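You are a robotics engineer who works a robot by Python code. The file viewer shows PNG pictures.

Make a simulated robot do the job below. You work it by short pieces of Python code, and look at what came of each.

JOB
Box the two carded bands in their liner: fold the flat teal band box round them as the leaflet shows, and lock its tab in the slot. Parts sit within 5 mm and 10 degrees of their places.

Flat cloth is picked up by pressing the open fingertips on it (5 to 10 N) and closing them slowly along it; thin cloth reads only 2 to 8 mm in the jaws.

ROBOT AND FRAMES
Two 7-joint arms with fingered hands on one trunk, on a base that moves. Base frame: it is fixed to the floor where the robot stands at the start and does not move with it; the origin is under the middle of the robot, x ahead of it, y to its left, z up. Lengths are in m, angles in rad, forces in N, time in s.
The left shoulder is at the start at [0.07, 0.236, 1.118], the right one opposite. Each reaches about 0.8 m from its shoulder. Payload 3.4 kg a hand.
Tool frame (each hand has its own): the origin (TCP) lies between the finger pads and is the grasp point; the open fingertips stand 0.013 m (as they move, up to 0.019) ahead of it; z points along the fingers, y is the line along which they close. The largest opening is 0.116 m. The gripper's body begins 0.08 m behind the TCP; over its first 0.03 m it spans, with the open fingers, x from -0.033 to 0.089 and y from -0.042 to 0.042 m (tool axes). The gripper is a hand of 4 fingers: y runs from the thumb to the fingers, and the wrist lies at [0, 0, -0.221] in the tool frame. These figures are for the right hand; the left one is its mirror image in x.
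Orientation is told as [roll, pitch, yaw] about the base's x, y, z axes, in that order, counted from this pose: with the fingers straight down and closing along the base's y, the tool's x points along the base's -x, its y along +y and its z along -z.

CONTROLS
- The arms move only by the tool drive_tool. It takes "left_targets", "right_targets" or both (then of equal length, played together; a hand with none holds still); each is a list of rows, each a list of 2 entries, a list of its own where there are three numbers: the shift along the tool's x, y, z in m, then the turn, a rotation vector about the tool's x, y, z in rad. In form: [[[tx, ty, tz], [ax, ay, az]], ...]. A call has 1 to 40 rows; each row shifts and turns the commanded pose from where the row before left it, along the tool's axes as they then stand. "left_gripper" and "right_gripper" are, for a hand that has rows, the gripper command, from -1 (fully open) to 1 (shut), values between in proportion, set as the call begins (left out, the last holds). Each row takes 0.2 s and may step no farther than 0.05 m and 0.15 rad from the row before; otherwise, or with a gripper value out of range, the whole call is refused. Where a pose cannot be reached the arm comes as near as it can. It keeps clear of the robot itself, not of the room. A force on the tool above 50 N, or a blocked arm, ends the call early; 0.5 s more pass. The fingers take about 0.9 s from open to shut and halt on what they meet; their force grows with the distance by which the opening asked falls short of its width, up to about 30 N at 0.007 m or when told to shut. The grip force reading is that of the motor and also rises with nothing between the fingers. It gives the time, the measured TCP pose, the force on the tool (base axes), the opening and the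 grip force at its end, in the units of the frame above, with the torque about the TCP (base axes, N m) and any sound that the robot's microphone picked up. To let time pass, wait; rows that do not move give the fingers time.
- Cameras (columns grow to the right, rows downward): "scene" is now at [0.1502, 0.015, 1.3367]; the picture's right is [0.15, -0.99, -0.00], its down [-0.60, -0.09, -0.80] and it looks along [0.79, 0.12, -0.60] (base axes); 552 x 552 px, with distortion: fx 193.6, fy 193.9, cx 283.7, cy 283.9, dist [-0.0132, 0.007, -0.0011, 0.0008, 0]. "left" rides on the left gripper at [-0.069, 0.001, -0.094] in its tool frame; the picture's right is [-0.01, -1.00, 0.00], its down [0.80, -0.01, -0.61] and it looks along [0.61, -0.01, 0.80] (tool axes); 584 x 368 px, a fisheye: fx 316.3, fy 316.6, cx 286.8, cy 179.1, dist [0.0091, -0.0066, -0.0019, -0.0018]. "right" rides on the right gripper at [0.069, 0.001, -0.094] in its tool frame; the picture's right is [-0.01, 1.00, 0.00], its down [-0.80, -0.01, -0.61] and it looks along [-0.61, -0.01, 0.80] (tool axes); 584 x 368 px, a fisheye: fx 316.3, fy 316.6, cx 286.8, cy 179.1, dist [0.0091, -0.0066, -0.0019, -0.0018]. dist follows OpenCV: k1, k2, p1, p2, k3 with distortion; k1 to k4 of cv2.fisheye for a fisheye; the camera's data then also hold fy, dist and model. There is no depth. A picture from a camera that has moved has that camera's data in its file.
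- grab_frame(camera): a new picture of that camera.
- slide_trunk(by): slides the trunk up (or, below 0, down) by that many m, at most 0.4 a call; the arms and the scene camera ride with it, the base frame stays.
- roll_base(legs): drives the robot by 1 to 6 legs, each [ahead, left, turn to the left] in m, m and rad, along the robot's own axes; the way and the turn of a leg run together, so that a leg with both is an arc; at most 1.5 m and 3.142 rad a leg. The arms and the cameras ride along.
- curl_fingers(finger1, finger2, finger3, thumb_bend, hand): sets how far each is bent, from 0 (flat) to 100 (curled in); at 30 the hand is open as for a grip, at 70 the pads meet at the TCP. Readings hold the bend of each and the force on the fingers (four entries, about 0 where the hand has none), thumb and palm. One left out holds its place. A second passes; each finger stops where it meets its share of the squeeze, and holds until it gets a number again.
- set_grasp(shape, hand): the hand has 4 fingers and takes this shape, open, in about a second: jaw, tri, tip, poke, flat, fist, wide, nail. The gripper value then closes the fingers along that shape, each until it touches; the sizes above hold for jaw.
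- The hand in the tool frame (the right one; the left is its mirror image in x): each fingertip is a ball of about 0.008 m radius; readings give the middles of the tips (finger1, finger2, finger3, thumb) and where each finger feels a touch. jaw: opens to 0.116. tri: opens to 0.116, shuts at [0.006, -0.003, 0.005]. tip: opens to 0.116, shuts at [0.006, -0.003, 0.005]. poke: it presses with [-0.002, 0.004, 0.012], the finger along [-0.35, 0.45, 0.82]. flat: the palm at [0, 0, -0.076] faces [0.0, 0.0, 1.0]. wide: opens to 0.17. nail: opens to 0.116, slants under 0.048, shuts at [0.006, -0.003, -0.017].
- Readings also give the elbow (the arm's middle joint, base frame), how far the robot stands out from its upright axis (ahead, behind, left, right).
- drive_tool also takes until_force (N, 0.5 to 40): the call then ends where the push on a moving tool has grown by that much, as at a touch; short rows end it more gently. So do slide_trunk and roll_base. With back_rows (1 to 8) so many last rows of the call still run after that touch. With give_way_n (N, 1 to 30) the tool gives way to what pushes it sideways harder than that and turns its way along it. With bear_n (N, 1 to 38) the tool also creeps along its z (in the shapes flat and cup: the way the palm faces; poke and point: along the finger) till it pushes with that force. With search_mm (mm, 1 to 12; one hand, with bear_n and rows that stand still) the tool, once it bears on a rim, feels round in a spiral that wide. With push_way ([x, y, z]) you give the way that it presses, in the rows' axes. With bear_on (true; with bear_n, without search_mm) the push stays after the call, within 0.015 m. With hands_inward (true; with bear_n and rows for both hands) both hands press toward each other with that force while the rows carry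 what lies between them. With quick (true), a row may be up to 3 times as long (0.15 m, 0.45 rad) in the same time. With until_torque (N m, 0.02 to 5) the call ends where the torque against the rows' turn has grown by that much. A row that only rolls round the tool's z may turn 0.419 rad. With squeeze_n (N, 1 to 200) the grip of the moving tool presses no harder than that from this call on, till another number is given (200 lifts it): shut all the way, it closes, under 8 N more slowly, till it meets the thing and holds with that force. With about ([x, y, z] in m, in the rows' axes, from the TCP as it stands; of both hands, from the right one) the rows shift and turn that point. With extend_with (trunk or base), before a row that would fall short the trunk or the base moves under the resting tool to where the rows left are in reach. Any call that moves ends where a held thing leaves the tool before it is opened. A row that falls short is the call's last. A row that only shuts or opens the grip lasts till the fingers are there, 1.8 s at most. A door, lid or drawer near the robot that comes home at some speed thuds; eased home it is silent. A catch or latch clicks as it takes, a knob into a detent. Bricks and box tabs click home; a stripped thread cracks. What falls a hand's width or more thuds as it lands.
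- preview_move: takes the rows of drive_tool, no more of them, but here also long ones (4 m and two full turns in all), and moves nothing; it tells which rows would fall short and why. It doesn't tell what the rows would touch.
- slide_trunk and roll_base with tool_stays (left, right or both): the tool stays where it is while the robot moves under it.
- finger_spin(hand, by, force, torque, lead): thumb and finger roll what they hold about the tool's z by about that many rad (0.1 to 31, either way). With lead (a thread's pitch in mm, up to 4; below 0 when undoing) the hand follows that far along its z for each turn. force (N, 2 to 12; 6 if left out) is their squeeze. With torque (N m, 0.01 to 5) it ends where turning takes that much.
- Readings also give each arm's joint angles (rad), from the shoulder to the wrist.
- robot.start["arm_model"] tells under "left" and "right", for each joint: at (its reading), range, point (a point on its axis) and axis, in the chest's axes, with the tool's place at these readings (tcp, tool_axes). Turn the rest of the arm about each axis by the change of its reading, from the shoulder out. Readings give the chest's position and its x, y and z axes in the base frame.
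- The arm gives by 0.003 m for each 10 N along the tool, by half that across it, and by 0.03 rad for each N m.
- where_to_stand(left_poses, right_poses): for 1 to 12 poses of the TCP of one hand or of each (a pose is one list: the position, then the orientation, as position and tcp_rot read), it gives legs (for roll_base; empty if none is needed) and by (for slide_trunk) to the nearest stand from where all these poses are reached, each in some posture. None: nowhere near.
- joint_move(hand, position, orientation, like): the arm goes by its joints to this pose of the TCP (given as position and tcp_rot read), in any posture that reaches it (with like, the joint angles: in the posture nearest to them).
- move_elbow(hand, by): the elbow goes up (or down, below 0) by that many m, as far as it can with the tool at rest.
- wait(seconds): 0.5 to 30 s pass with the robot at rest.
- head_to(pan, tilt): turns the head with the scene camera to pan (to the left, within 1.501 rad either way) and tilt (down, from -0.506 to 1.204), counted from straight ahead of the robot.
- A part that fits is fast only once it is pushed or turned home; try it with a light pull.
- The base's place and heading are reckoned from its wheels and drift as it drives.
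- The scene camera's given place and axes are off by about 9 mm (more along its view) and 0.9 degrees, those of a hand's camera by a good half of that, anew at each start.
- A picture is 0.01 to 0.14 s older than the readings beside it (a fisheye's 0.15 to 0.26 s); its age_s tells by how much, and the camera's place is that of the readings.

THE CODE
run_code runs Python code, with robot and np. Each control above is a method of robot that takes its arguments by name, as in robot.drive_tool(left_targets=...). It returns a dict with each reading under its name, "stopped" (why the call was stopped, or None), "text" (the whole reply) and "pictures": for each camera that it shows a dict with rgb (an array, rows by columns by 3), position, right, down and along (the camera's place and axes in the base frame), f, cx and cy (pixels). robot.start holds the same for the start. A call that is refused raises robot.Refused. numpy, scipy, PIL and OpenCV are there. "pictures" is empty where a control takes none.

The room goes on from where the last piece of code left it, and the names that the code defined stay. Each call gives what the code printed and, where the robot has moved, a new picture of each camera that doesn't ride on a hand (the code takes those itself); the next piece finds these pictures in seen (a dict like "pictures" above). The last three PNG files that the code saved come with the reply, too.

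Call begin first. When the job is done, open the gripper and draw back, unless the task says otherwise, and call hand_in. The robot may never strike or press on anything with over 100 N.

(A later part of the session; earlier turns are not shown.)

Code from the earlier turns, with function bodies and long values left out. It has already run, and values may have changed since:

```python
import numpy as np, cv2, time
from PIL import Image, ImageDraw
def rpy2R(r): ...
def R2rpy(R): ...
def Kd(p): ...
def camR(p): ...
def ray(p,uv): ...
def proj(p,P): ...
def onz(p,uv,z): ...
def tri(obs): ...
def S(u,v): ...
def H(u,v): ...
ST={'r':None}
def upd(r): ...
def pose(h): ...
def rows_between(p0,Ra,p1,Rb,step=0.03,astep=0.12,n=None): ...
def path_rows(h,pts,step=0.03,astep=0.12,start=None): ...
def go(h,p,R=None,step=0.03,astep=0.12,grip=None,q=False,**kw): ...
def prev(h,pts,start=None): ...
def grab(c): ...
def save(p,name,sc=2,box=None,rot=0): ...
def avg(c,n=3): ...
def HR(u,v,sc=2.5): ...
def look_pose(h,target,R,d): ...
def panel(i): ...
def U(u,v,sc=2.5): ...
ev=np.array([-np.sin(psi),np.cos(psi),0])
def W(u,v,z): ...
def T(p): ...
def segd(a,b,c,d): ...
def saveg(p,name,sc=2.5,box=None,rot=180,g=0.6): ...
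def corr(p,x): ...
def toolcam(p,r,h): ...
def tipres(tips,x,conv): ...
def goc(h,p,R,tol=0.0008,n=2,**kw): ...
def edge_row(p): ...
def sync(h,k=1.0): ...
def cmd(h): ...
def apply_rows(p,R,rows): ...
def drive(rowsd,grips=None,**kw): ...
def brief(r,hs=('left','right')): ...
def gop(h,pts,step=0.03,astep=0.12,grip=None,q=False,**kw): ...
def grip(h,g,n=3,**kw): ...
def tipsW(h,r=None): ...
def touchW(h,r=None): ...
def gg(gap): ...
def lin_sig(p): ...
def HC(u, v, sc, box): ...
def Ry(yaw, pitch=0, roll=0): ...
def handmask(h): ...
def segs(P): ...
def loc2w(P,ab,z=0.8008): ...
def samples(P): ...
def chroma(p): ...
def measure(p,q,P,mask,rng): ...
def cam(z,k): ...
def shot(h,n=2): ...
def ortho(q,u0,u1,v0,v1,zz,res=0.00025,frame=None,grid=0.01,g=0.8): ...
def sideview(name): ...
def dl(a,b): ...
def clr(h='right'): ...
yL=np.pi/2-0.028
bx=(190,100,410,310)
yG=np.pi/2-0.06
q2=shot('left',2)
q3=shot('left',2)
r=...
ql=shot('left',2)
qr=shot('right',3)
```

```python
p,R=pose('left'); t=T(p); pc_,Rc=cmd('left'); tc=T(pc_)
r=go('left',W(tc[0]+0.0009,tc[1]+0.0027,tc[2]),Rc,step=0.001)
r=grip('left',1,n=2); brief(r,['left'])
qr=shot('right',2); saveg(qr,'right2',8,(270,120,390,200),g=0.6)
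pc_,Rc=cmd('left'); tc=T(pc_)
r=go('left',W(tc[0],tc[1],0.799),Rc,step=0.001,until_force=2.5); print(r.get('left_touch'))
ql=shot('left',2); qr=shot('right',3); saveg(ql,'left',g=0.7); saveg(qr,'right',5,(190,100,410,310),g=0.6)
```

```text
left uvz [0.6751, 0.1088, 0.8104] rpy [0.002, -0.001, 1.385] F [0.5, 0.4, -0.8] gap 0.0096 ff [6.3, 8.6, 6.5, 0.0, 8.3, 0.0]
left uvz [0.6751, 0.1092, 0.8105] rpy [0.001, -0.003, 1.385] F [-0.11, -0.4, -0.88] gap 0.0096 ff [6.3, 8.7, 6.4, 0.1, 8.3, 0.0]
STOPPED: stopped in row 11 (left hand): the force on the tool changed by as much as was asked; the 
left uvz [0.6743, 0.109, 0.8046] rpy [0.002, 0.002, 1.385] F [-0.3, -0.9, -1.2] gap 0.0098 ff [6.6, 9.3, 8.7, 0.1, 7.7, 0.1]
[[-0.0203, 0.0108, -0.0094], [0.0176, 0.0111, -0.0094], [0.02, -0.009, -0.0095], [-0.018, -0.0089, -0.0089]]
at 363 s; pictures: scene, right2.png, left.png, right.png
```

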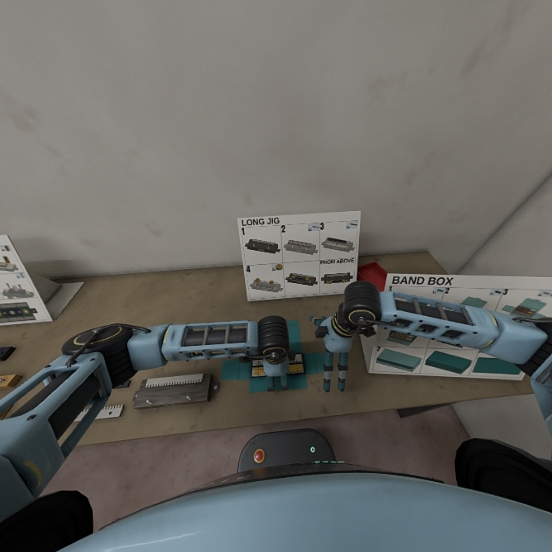

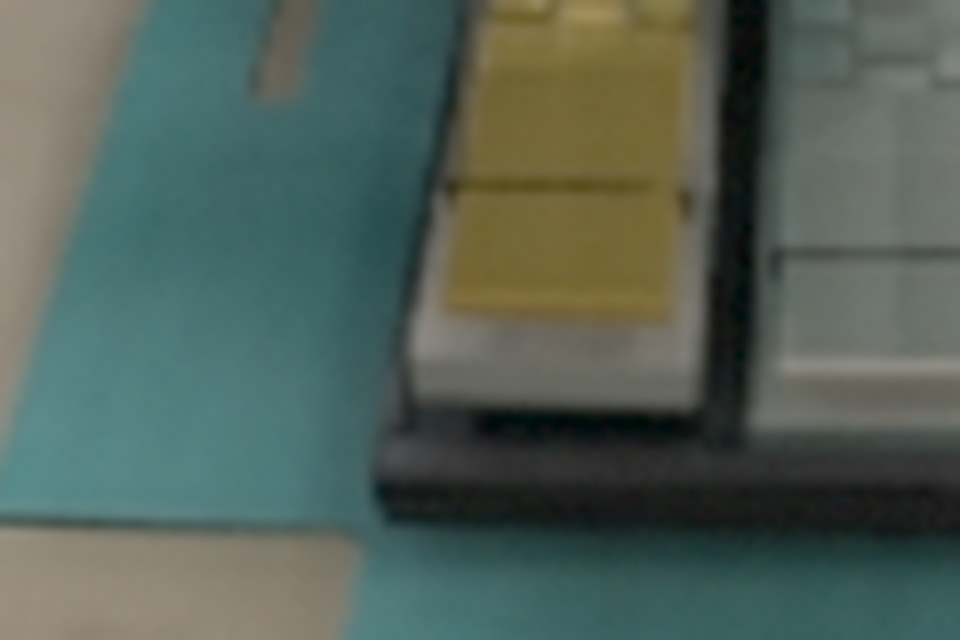

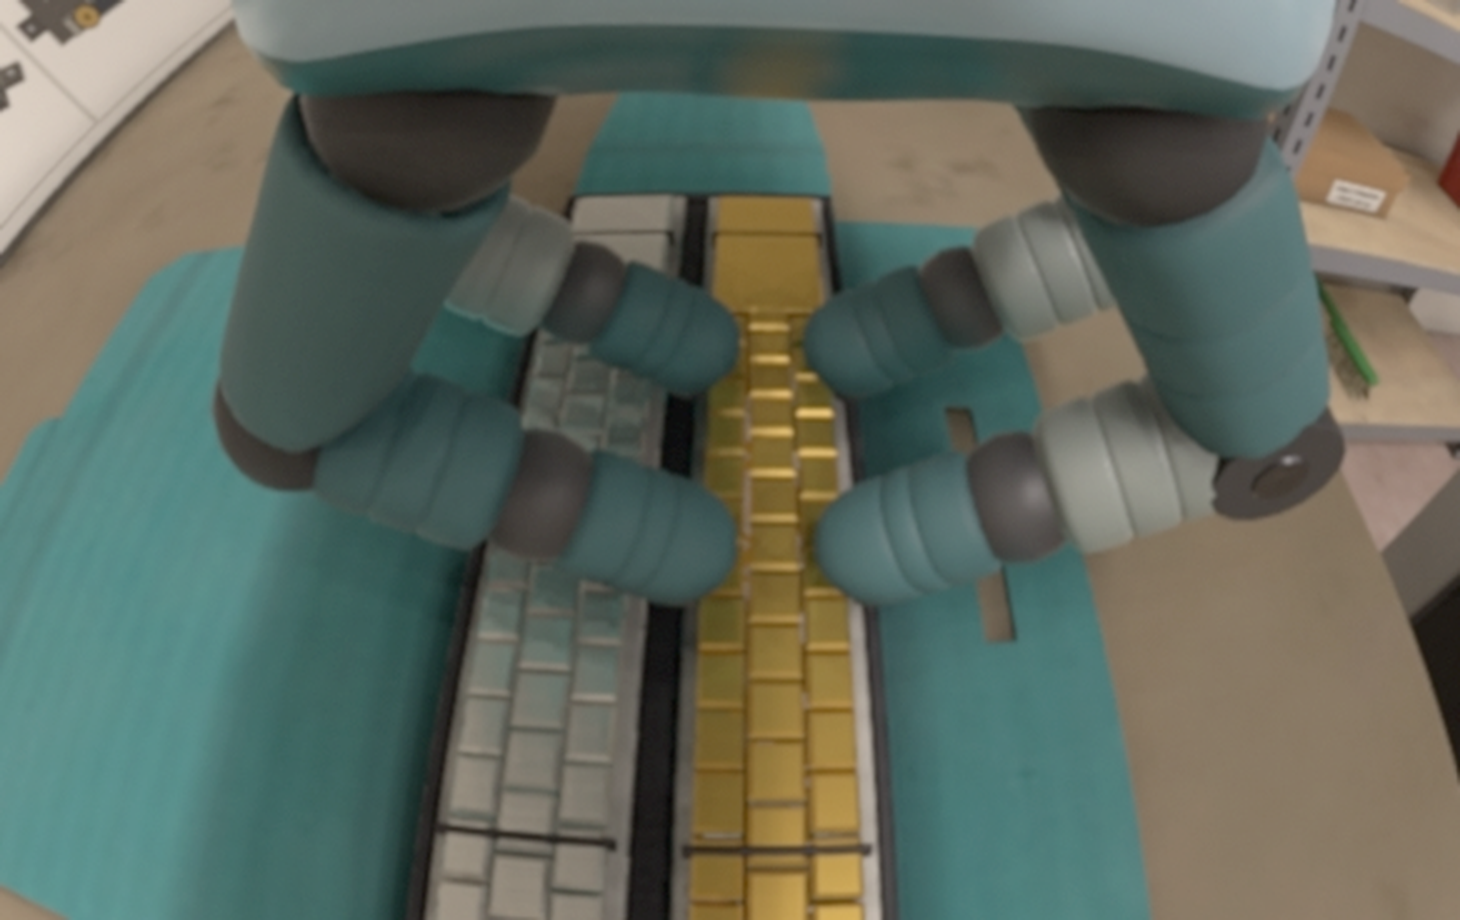

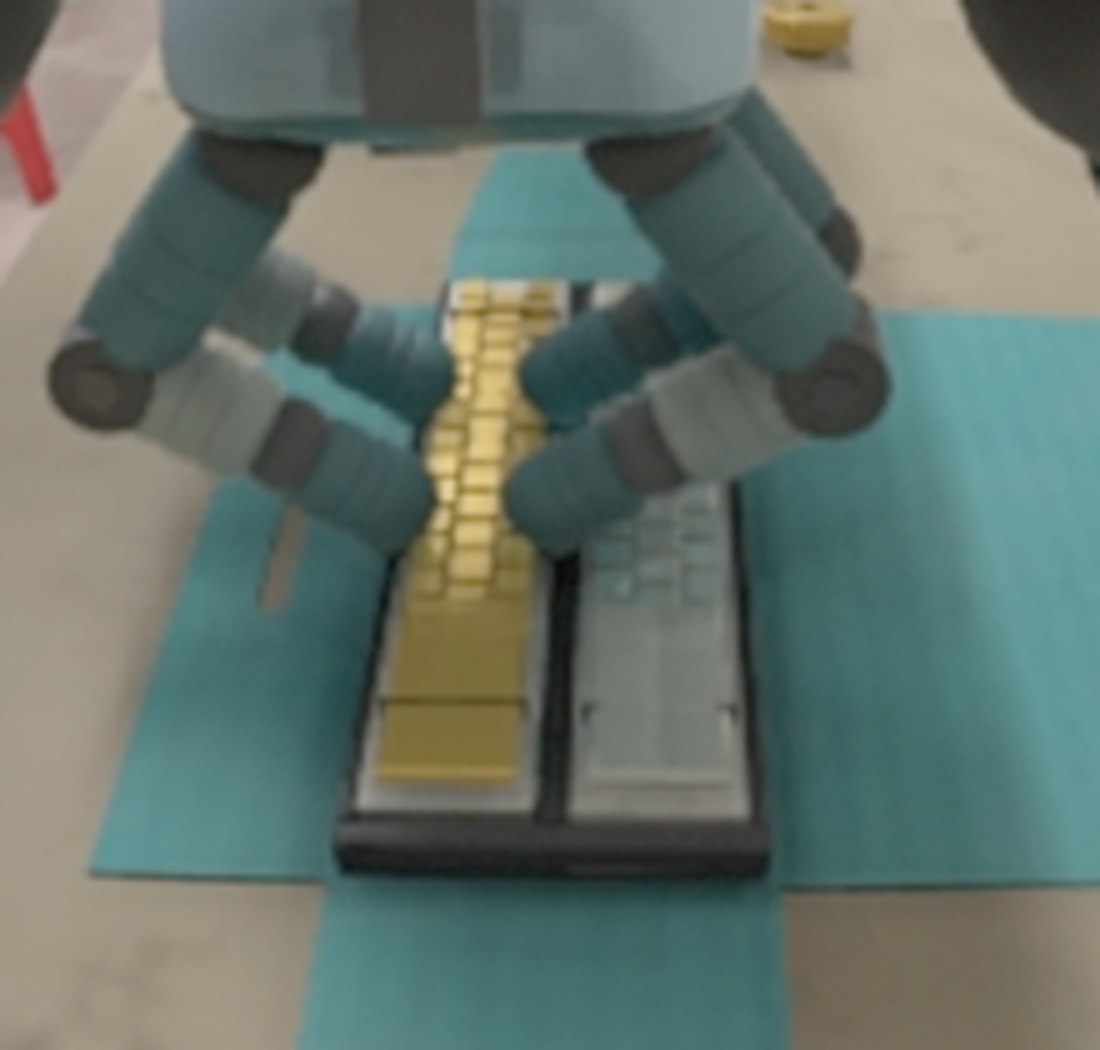

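```python
r=grip('left',1,n=5,bear_n=3); brief(r,['left'])
r=grip('left',gg(0.017),n=4); brief(r,['left'])
p,R=pose('left')
r=go('left',p+[0,0,0.02],R,step=0.005,q=True)
r=go('left',W(0.69,0.235,0.87),Ry(np.pi/2,0.25),grip=-1)
ql=shot('left',3); qr=shot('right',3); saveg(ql,'left',4,(160,60,420,330),g=0.6); saveg(qr,'right',5,(190,100,410,310),g=0.6)
```

```text
left uvz [0.6742, 0.1087, 0.8042] rpy [0.0, 0.004, 1.385] F [0.35, 0.03, 1.47] gap 0.0098 ff [6.6, 10.2, 10.0, 0.1, 7.3, 0.0]
left uvz [0.6737, 0.1091, 0.8023] rpy [0.0, 0.0, 1.386] F [-0.11, 0.26, 0.96] gap 0.0168 ff [0.0, 0.0, 0.6, 0.1, 0.2, 0.0]
left uvz [0.6909, 0.2352, 0.8684] rpy [-0.003, 0.244, 1.41] F [0.4, 1.1, -0.2] gap 0.116 ff [0.0, 0.1, 0.0, 0.0, 0.1, 0.1]
at 368 s; pictures: scene, left.png, right.png
```

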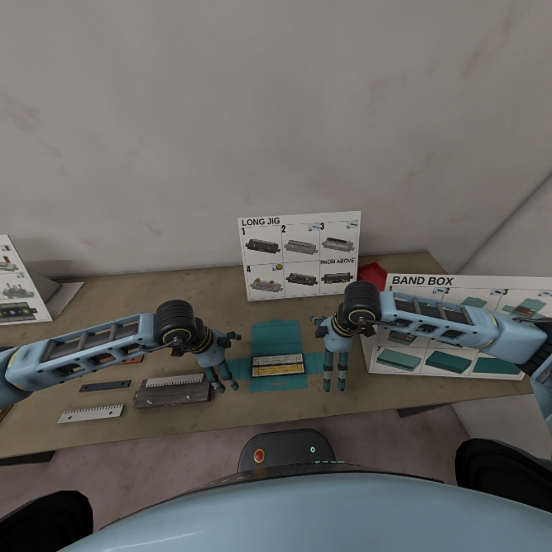

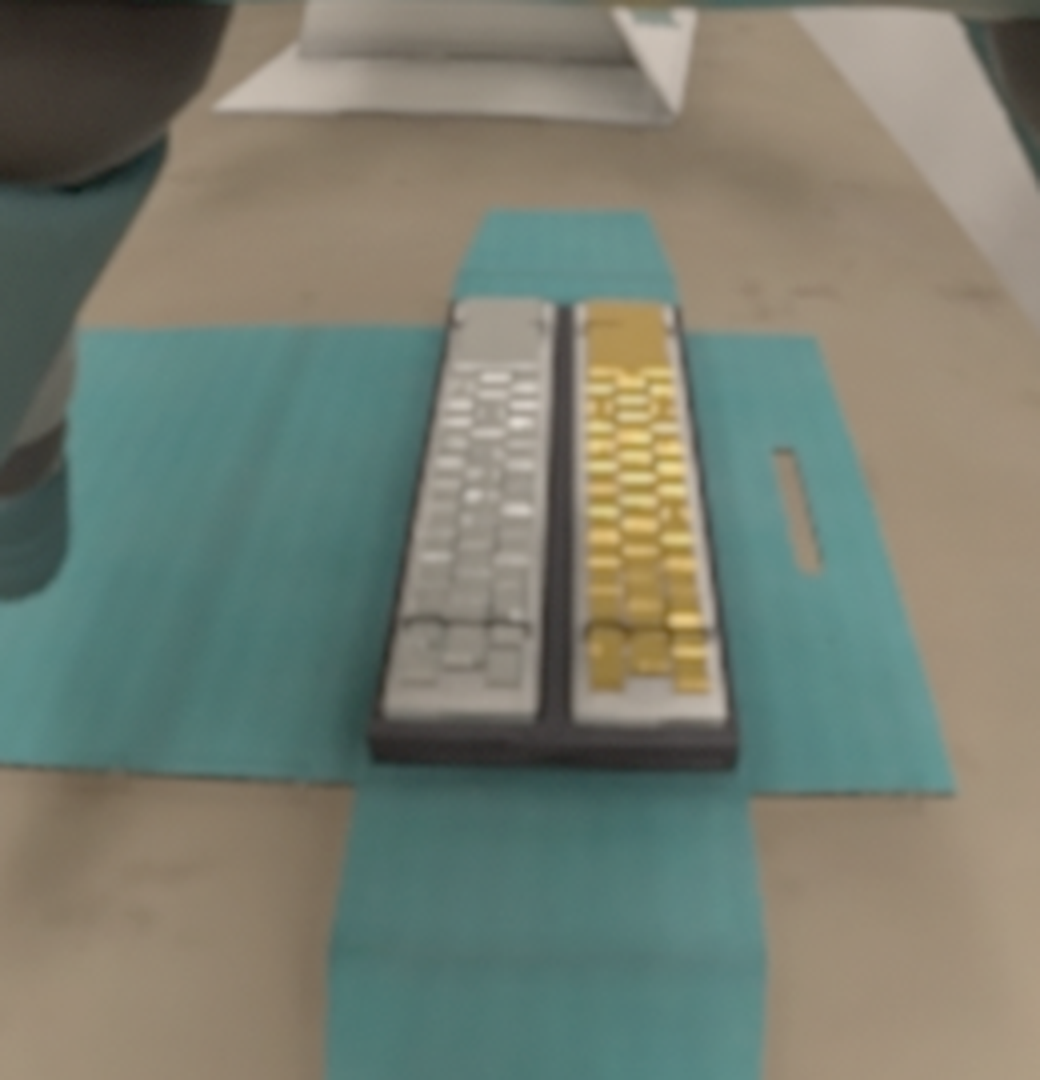

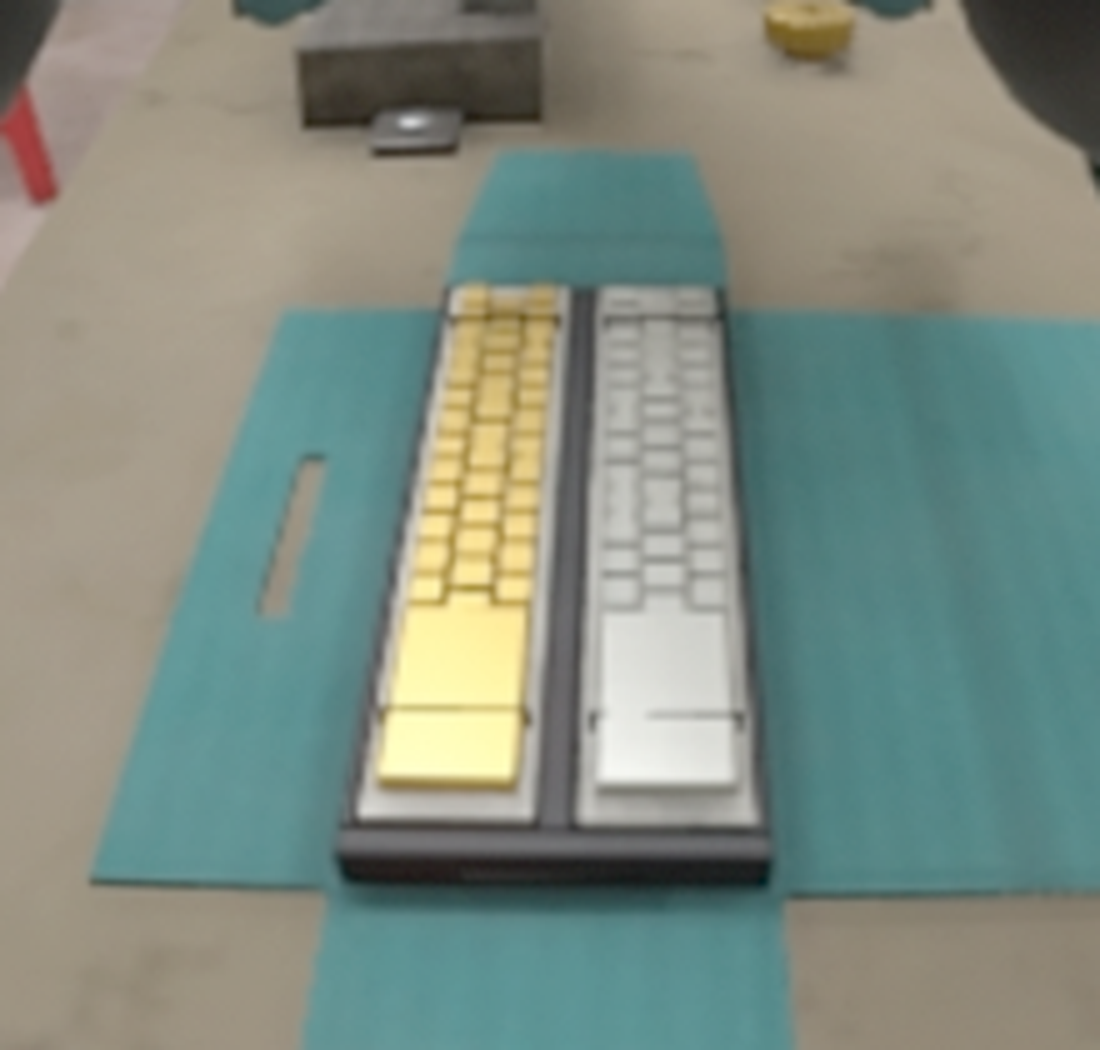

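```python
r=upd(robot.set_grasp(shape='jaw',hand='left')); r=grip('left',gg(0.016),n=4)
r=gop('left',[(W(0.689,0.15,0.86),Ry(yL)),(W(0.689,0.15,0.835),Ry(yL))],step=0.02)
r=go('left',W(0.689,0.15,0.82),Ry(yL),step=0.001,until_force=2); print(touchW('left'))
r=grip('left',gg(0.016),n=5,bear_n=7,bear_on=True); brief(r,['left']); print(touchW('left'))
r=upd(robot.set_grasp(shape='nail',hand='right')); r=grip('right',gg(0.045),n=5,squeeze_n=10); print(r['right_fingertips'])
def tipsT(h): return np.array(ST['r'][h+'_fingertips'])
def place(R,off,target): # TCP such that tool point off lies at target
    return np.array(target)-R@np.array(off)
Rn=Ry(-0.024,0,0.31); print(T(Rn[:,2]).round(2),T(Rn[:,1]).round(2))
off=tipsT('right')[2:].mean(0)
tgt=place(Rn,off,W(0.684,-0.074,0.83)); print(T(tgt))
print(prev('right',[(W(0.68,-0.04,0.88),Ry(0.8,0,0.1)),(tgt,Rn)]))
```

```text
left uvz [0.69, 0.1501, 0.8362] rpy [0.003, 0.003, 1.384] F [0.4, 0.4, -0.1] gap 0.017 ff [0.1, 0.0, 0.0, 0.0, 0.1, 0.0]
STOPPED: stopped in row 10 (left hand): the force on the tool changed by as much as was asked; the 
left uvz [0.6895, 0.1496, 0.828] rpy [0.005, 0.003, 1.384] F [-0.2, 0.0, 2.4] gap 0.017 ff [1.1, 0.5, 0.1, 0.1, 0.0, 0.1]
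[[0.6731, 0.1696, 0.8127], [0.6712, 0.133, 0.8142], None, None]
left uvz [0.6899, 0.1493, 0.8278] rpy [0.005, 0.003, 1.384] F [-0.8, 1.47, 5.62] gap 0.017 ff [2.9, 1.5, 2.5, 0.0, 0.1, 0.0]
[[0.673, 0.1697, 0.8135], [0.6728, 0.1334, 0.8139], [0.7067, 0.1314, 0.814], None]
[[0.0191, 0.0281, -0.0138], [-0.0193, 0.028, -0.0141], [-0.0189, -0.027, -0.0148], [0.0192, -0.0267, -0.0144]]
[ 0.01  0.3  -0.95] [0.02 0.95 0.31]
[ 0.68487046 -0.04398823  0.82428675]
every row is in reach
right fingertips at the last pose, as now bent (base frame): [[0.654, -0.125, 0.845], [0.692, -0.132, 0.846], [0.682, -0.184, 0.829], [0.645, -0.177, 0.829]]
at 382 s; pictures: scene
```

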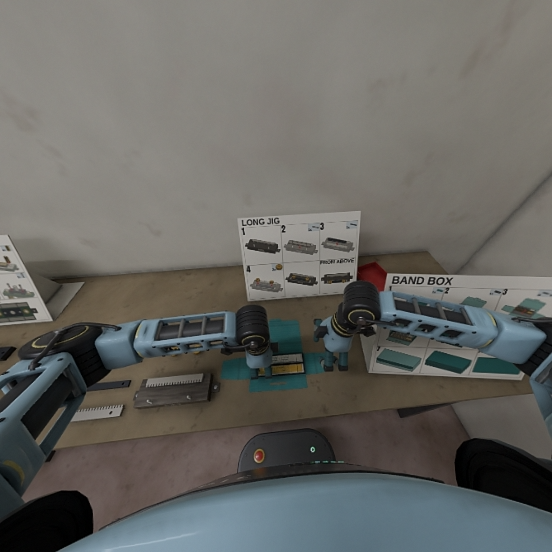

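```python
print('leaflet corner',T(onz(ql,HC(678,120,4,(160,60,420,330)),0.80)).round(3))
r=gop('right',[(W(0.68,-0.03,0.88),Ry(0.8,0,0.1)),(W(0.684,-0.044,0.86),Rn)],astep=0.12); clr()
r=go('right',tgt,Rn,step=0.01); clr(); print(tipsW('right').round(4))
qr=shot('right',3); saveg(qr,'right',g=0.8)
print([T(onz(qr,HR(*a),0.801)).round(4) for a in [(700,500)]])
```

```text
leaflet corner [ 0.64  -0.171  0.8  ]
right uvz [0.6846, -0.0423, 0.8596] rpy [0.312, 0.001, -0.188] F [0.4, -0.6, -0.3] gap 0.0454 ff [0.1, 0.0, 0.1, 0.0, 0.0, 0.1]
elbow [ 0.515 -0.363  1.09 ] wrist [ 0.683 -0.11   1.07 ] to leaflet: forearm 0.113 hand 0.102 cam 0.135
right uvz [0.6832, -0.0449, 0.8237] rpy [0.311, 0.001, -0.186] F [-0.1, -0.2, -0.2] gap 0.0454 ff [0.1, 0.0, 0.0, 0.0, 0.1, 0.1]
elbow [ 0.512 -0.359  1.083] wrist [ 0.682 -0.113  1.034] to leaflet: forearm 0.098 hand 0.09 cam 0.12
[[ 0.6647 -0.0219  0.8455]
 [ 0.7031 -0.0231  0.8457]
 [ 0.7013 -0.0756  0.8295]
 [ 0.6632 -0.0742  0.8293]]
[array([ 0.7041, -0.0359,  0.801 ])]
at 387 s; pictures: scene, right.png
```

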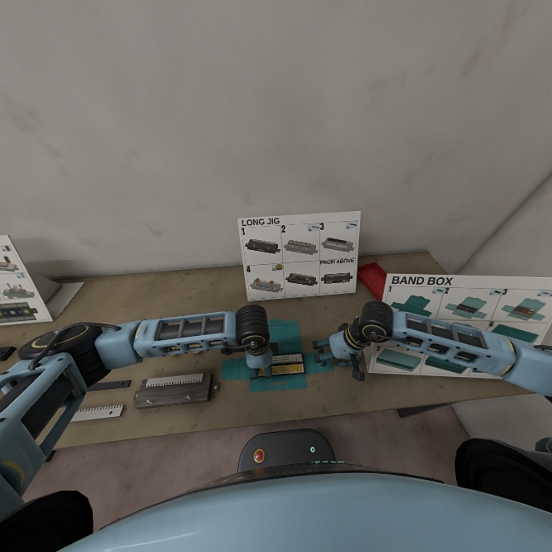

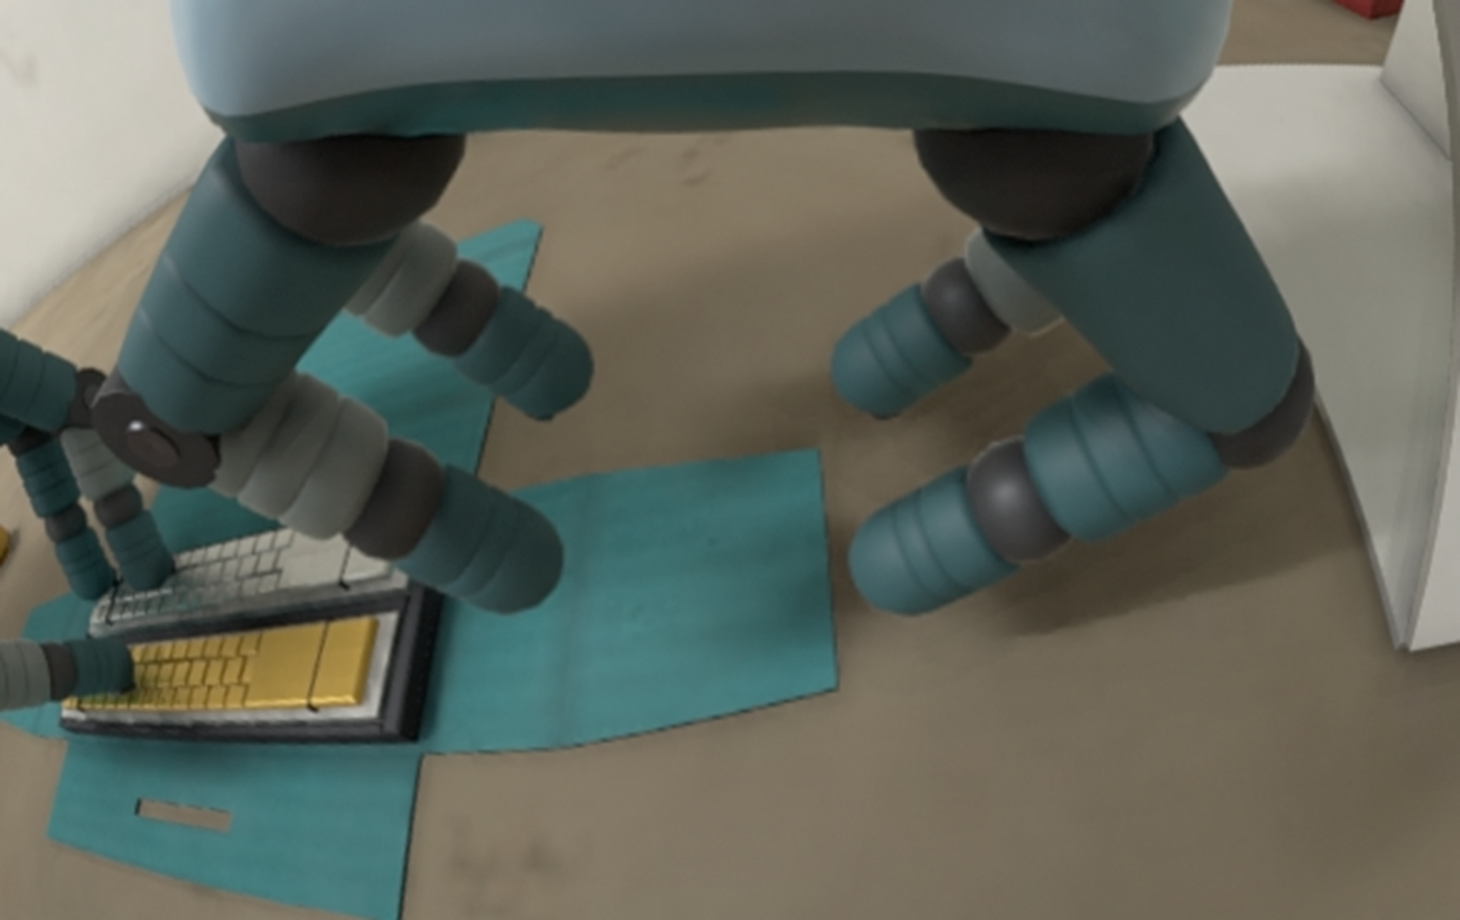

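```python
print([T(onz(qr,HR(*a),0.801)).round(4) for a in [(819,449),(837,689)]])
pc_,Rc=cmd('right')
r=go('right',pc_+[0,0,-0.026],Rc,step=0.002,until_force=2); print(tipsW('right').round(4),touchW('right'))
dn=(Rn.T@np.array([0,0,-1.])).tolist()
r=grip('right',gg(0.045),n=4,bear_n=3,push_way=dn); brief(r,['right']); print(tipsW('right').round(4),touchW('right'))
qr=shot('right',2); saveg(qr,'right',g=0.8)
```

```text
[array([ 0.7104, -0.0614,  0.801 ]), array([ 0.6591, -0.0602,  0.801 ])]
STOPPED: stopped in row 13 (right hand): the force on the tool changed by as much as was asked; the
right uvz [0.6839, -0.0432, 0.8033] rpy [0.309, 0.0, -0.183] F [-0.2, -0.2, 0.4] gap 0.0448 ff [0.1, 0.0, 0.0, 0.1, 0.5, 0.0]
[[ 0.6653 -0.0202  0.825 ]
 [ 0.7037 -0.0213  0.8252]
 [ 0.7019 -0.0739  0.8098]
 [ 0.6645 -0.0735  0.8075]] [None, None, None, [0.6659, -0.0701, 0.7994]]
right uvz [0.684, -0.0455, 0.8027] rpy [0.309, 0.0, -0.183] F [0.31, 0.23, 1.46] gap 0.0445 ff [0.0, 0.0, 1.7, 0.0, 2.4, 0.0]
[[ 0.6654 -0.0225  0.8244]
 [ 0.7038 -0.0236  0.8246]
 [ 0.702  -0.0762  0.8092]
 [ 0.6639 -0.0752  0.8076]] [None, None, [0.7022, -0.0731, 0.7987], [0.6647, -0.0724, 0.7994]]
at 392 s; pictures: scene, right.png
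```

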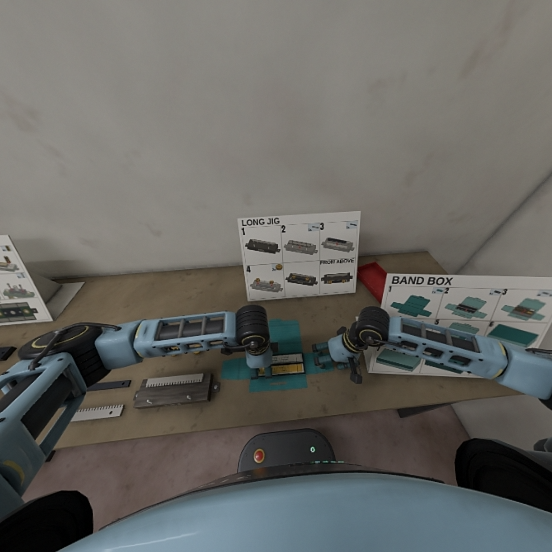

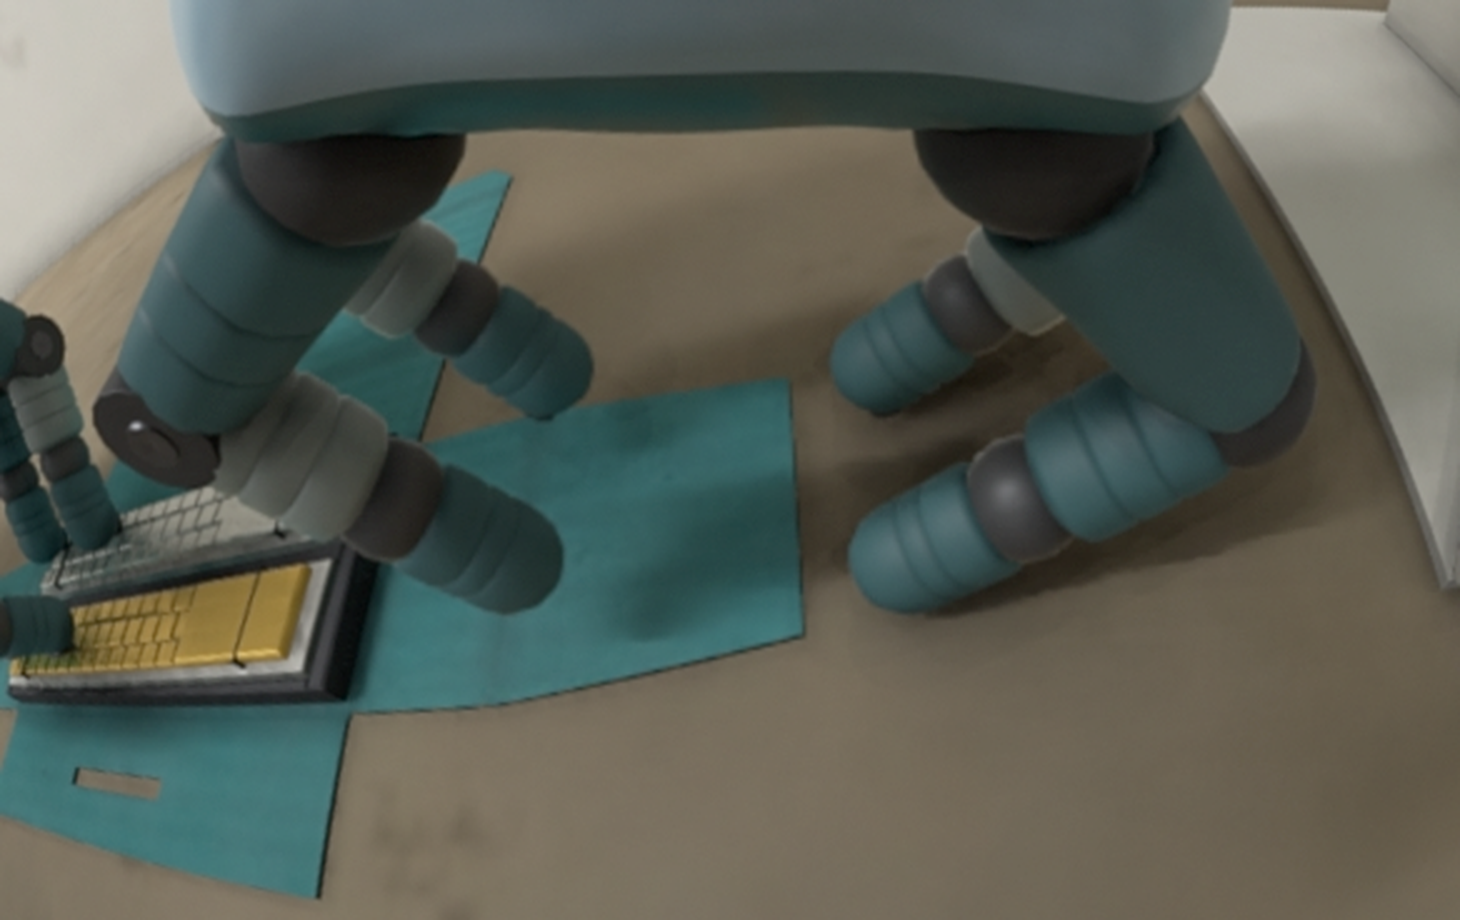

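```python
def slide(h,d,n,bear,**kw):
    p,R=cmd(h); dn=(R.T@np.array([0,0,-1.])).tolist()
    return drive({h:[[(R.T@(np.array(d)/n)).tolist(),[0,0,0]]]*n+[[[0,0,0],[0,0,0]]]*2},bear_n=bear,push_way=dn,**kw)
def mont(ims,name,cols,sc,g=0.8):
    while len(ims)%cols: ims=ims+[np.zeros_like(ims[0])]
    M=np.vstack([np.hstack(ims[i:i+cols]) for i in range(0,len(ims),cols)])
    M=(255*(M/255.)**g).astype(np.uint8)
    Image.fromarray(M).resize((int(M.shape[1]*sc),int(M.shape[0]*sc)),Image.LANCZOS).save(name+'.png')
ims=[]
for d in [0.010,0.003,0.002]:
    r=slide('right',d*ev,max(2,int(d/0.0015)),3); brief(r); print(touchW('right'))
    ims.append(avg('right',2)['rgb'][::-1,::-1][110:310,240:440])
mont(ims,'m',3,2.6)
```

```text
left uvz [0.6894, 0.1491, 0.8274] rpy [0.003, 0.003, 1.384] F [-0.2, -0.22, 7.24] gap 0.0176 ff [3.7, 0.0, 3.2, 0.1, 0.0, 0.0]
right uvz [0.6857, -0.0355, 0.8037] rpy [0.307, 0.0, -0.183] F [-0.28, -0.83, 3.17] gap 0.0457 ff [0.1, 0.0, 0.6, 0.0, 2.9, 0.1]
[None, None, [0.7047, -0.0638, 0.7995], [0.6665, -0.0632, 0.7998]]
left uvz [0.6894, 0.1491, 0.8274] rpy [0.003, 0.003, 1.384] F [0.13, -0.09, 6.79] gap 0.0176 ff [3.6, 0.0, 3.1, 0.0, 0.0, 0.0]
right uvz [0.6844, -0.0307, 0.8034] rpy [0.309, -0.002, -0.183] F [0.35, -0.33, 1.97] gap 0.0448 ff [0.0, 0.0, 1.6, 0.0, 2.1, 0.1]
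[None, None, [0.7023, -0.0583, 0.8007], [0.6648, -0.0584, 0.8002]]
left uvz [0.6894, 0.149, 0.8275] rpy [0.001, 0.003, 1.384] F [0.27, 0.68, 6.69] gap 0.0176 ff [3.3, 0.0, 3.3, 0.0, 0.0, 0.0]
right uvz [0.6839, -0.0307, 0.803] rpy [0.307, 0.0, -0.183] F [-1.1, -2.88, 4.01] gap 0.0455 ff [0.0, 0.0, 2.3, 0.0, 4.1, 0.0]
[None, None, [0.7007, -0.0576, 0.7992], [0.6637, -0.0575, 0.7999]]
at 396 s; pictures: scene, m.png
```

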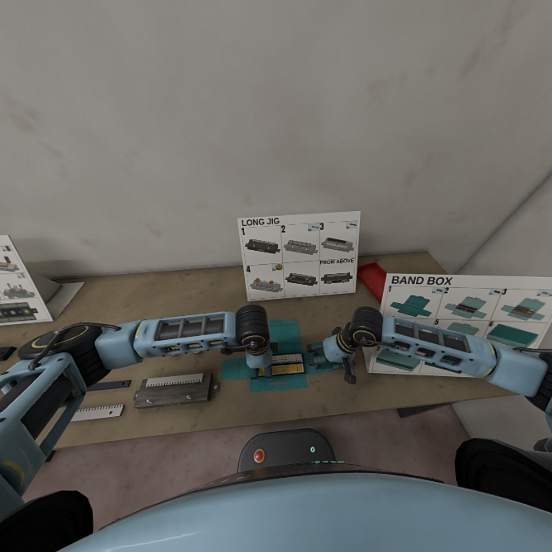

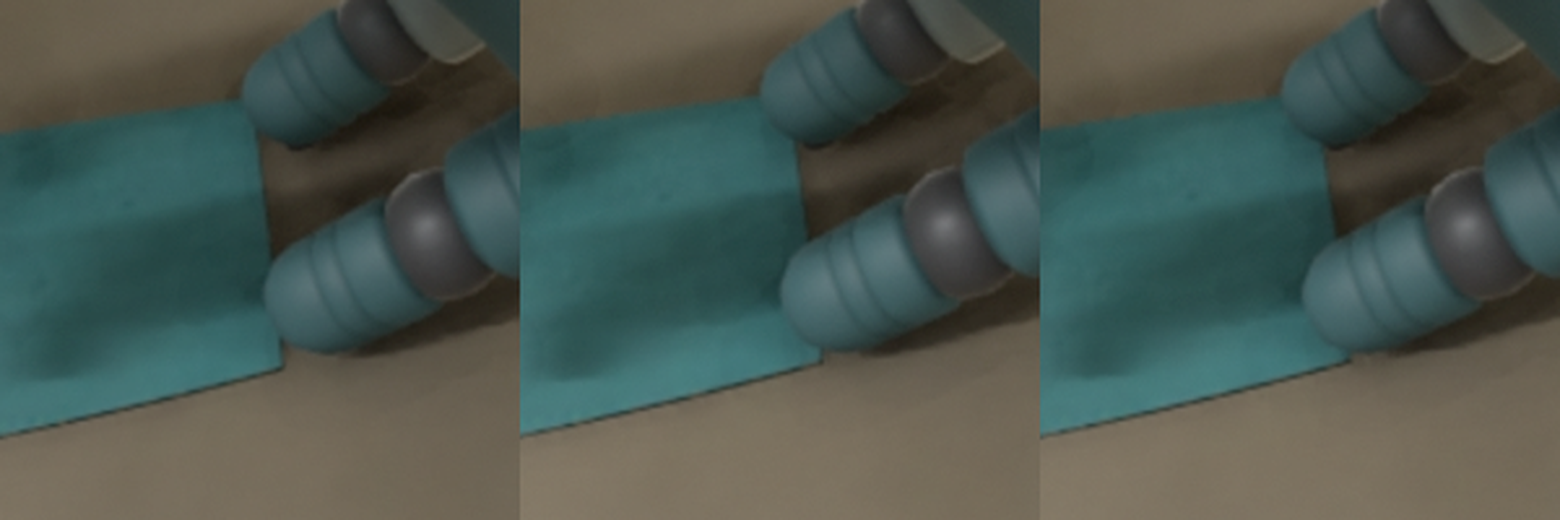

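```python
ims=[]; l0=avg('left',2)
for d in [0.002,0.002]:
    r=slide('right',d*ev,2,4); brief(r); print(touchW('right'))
    ims.append(avg('right',2)['rgb'][::-1,::-1][110:330,100:440])
mont(ims,'m',2,2.3)
l1=avg('left',2); mont([l0['rgb'][::-1,::-1],l1['rgb'][::-1,::-1]],'left',2,1.35)
```

```text
left uvz [0.6894, 0.1491, 0.8277] rpy [0.003, -0.001, 1.383] F [-0.08, 1.66, 7.84] gap 0.0171 ff [5.6, 0.1, 1.6, 0.0, 0.0, 0.0]
right uvz [0.6853, -0.0303, 0.8028] rpy [0.305, 0.001, -0.184] F [-1.32, -6.86, 4.28] gap 0.0462 ff [0.0, 0.1, 2.7, 0.1, 5.2, 0.0]
[None, None, [0.703, -0.0593, 0.799], [0.6658, -0.0585, 0.7992]]
left uvz [0.69, 0.1498, 0.8259] rpy [0.001, 0.002, 1.386] F [0.44, 1.2, 4.52] gap 0.0143 ff [0.0, 0.0, 0.1, 0.1, 0.6, 0.0]
right uvz [0.6838, -0.0273, 0.8036] rpy [0.307, 0.001, -0.185] F [-1.08, -4.82, 3.17] gap 0.0438 ff [0.1, 0.0, 3.3, 0.0, 1.6, 0.1]
[None, None, [0.7013, -0.0551, 0.8004], [0.6628, -0.0539, 0.8012]]
at 399 s; pictures: scene, m.png, left.png
```

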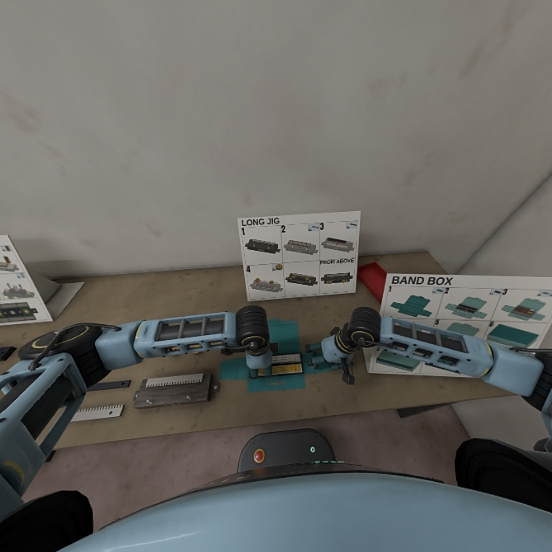

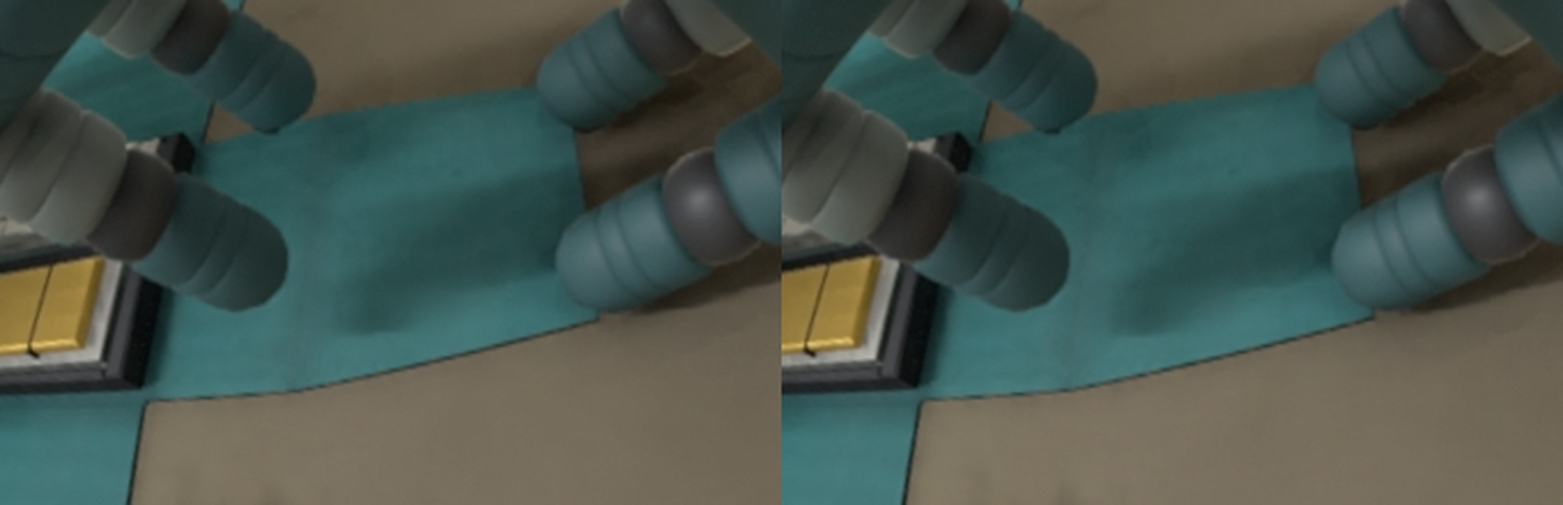

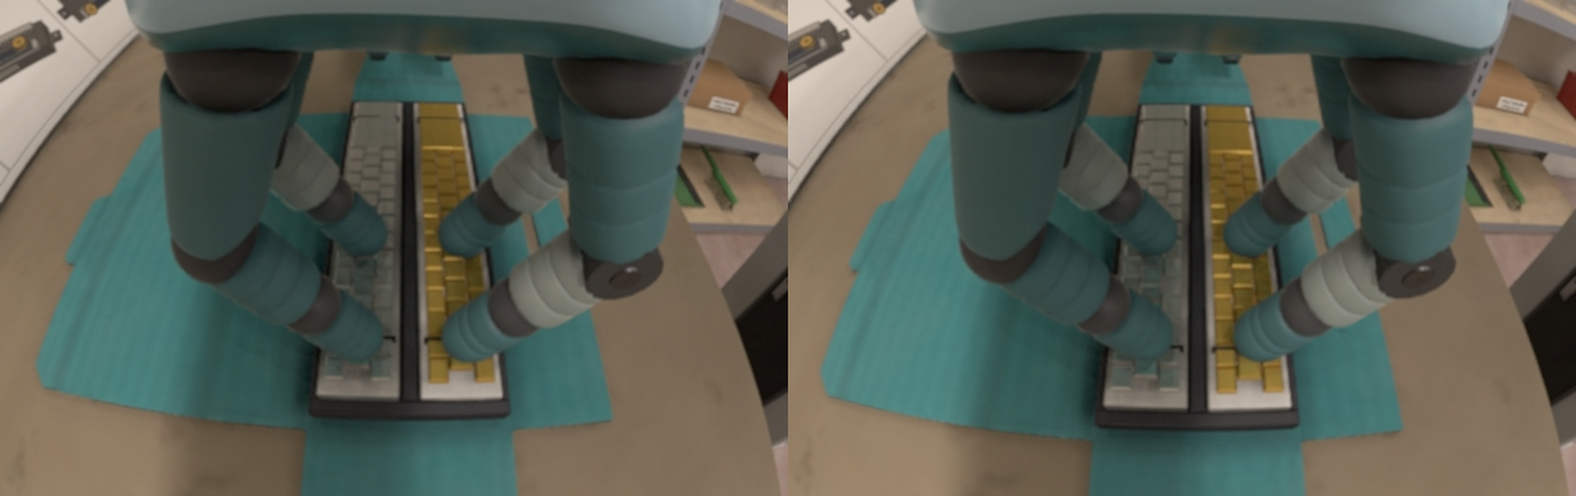

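```python
ims=[]
for dz in [0.003,0.003]:
    p,R=cmd('right')
    r=drive({'right':[[(R.T@np.array([0,0,dz/3])+R.T@ev*0.00015).tolist(),[0,0,0]]]*3+[[[0,0,0],[0,0,0]]]*2}); brief(r); print(touchW('right'))
    ims.append(avg('right',2)['rgb'][::-1,::-1][110:330,100:440])
mont(ims,'m',2,2.3)
```

```text
left uvz [0.689, 0.1492, 0.8289] rpy [0.003, 0.002, 1.384] F [-1.16, 0.29, 8.92] gap 0.0145 ff [3.6, 0.8, 1.2, 0.0, 3.1, 0.0]
right uvz [0.6841, -0.0266, 0.8055] rpy [0.307, 0.001, -0.185] F [-0.17, -0.62, 0.23] gap 0.0447 ff [0.0, 0.0, 0.0, 0.0, 0.8, 0.1]
[None, None, None, [0.6639, -0.0536, 0.8024]]
left uvz [0.6898, 0.1496, 0.8263] rpy [-0.003, 0.002, 1.382] F [1.27, -0.73, 6.35] gap 0.0169 ff [0.3, 1.3, 0.0, 0.0, 5.0, 0.0]
right uvz [0.6859, -0.0241, 0.8074] rpy [0.307, 0.001, -0.187] F [0.21, -0.07, 0.14] gap 0.0463 ff [0.0, 0.0, 0.0, 0.1, 0.1, 0.0]
[]
at 402 s; pictures: scene, m.png
```

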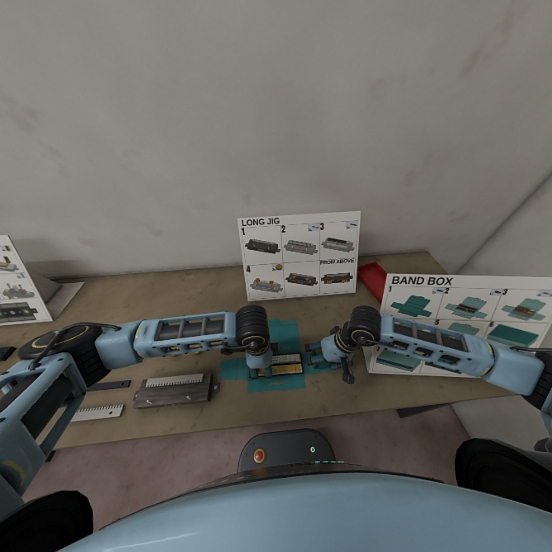

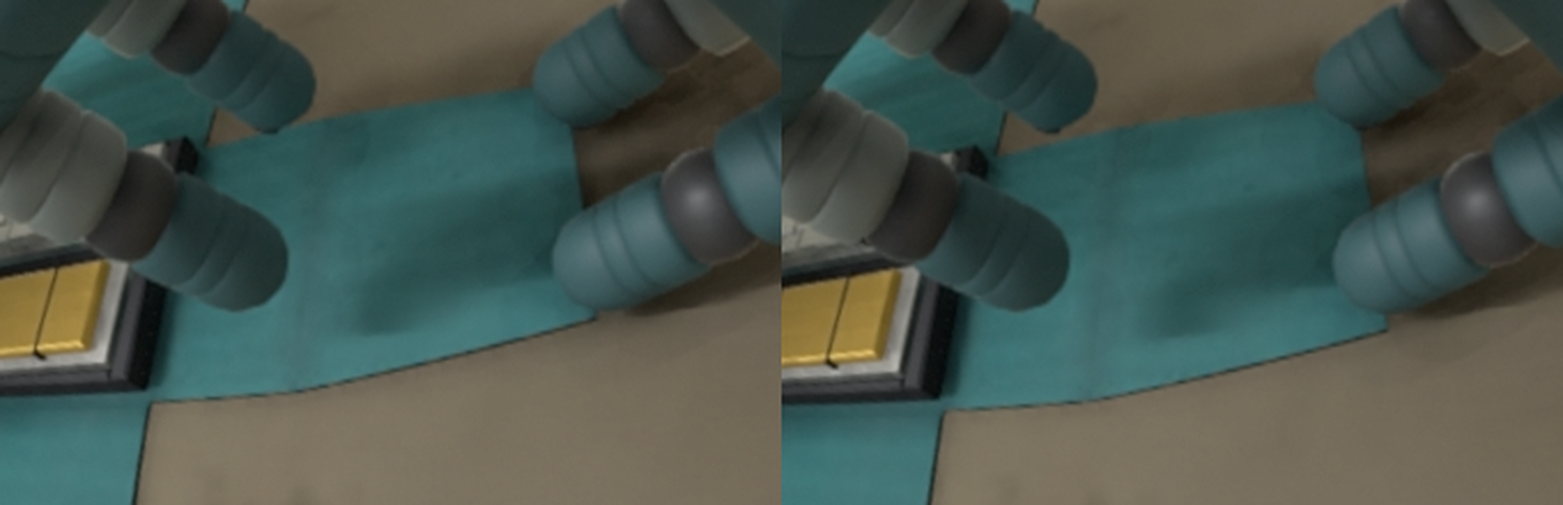

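```python
r=grip('left',gg(0.016),n=6,bear_n=13); brief(r,['left']); print(touchW('left'))
p,R=pose('right')
r=go('right',p-0.010*ev+[0,0,0.002],Rn,step=0.003,q=True)
pc_,Rc=cmd('right')
r=go('right',pc_+[0,0,-0.010],Rn,step=0.001,until_force=2,q=True)
r=slide('right',0.004*ev,3,3); brief(r); print(touchW('right'))
def creep_to_edge(h,d,maxn=8,thr=4.0,bear=2.5):
    for i in range(maxn):
        r=slide(h,0.0015*d,1,bear); f=-np.dot(r[h+'_mean force'],d)
        print('  push',round(f,1),'Fz',r[h+'_mean force'][2],T(pose(h)[0]).round(4),r[h+'_finger forces'][:4])
        if f>thr: break
    return r
r=creep_to_edge('right',ev)
mont([avg('right',2)['rgb'][::-1,::-1][110:330,100:440]],'m',1,2.3)
```

```text
left uvz [0.6895, 0.1488, 0.8271] rpy [-0.001, 0.0, 1.38] F [0.82, 0.37, 11.68] gap 0.0153 ff [5.5, 4.0, 0.1, 0.1, 3.5, 0.1]
[[0.674, 0.1684, 0.8139], [0.6728, 0.1308, 0.8136], None, [0.7088, 0.1673, 0.8131]]
STOPPED: stopped in row 10 (right hand): the force on the tool changed by as much as was asked; the
right uvz [0.6861, -0.0327, 0.8046] rpy [0.307, 0.001, -0.185] F [-0.7, 0.5, -0.6] gap 0.0449 ff [0.0, 0.0, 0.0, 0.0, 0.0, 0.1]
left uvz [0.6904, 0.1497, 0.8271] rpy [0.003, 0.004, 1.385] F [-0.04, -0.3, 2.29] gap 0.0178 ff [1.1, 0.4, 0.0, 0.0, 0.1, 0.0]
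right uvz [0.687, -0.0294, 0.8041] rpy [0.309, -0.001, -0.184] F [-0.24, -0.91, 3.26] gap 0.0449 ff [0.0, 0.0, 1.0, 0.1, 2.6, 0.1]
[None, None, [0.7055, -0.0568, 0.8012], [0.6675, -0.0561, 0.8008]]
  push 0.8 Fz 3.38 [ 0.6869 -0.0289  0.8035] [0.0, 0.0, 1.4, 0.0]
  push 0.7 Fz 2.66 [ 0.687  -0.0275  0.8039] [0.1, 0.0, 0.8, 0.0]
  push 1.1 Fz 2.63 [ 0.6877 -0.0256  0.804 ] [0.0, 0.0, 0.8, 0.0]
  push 3.0 Fz 3.38 [ 0.6868 -0.0251  0.8039] [0.1, 0.1, 1.9, 0.1]
  push 2.4 Fz 2.43 [ 0.6875 -0.0223  0.8034] [0.0, 0.1, 0.5, 0.0]
  push 3.4 Fz 3.07 [ 0.6876 -0.0225  0.8046] [0.0, 0.1, 0.7, 0.1]
  push 2.7 Fz 2.72 [ 0.6875 -0.021   0.8038] [0.1, 0.0, 1.4, 0.1]
  push 2.9 Fz 2.32 [ 0.6868 -0.021   0.8035] [0.0, 0.0, 1.0, 0.0]
at 416 s; pictures: scene, m.png
```

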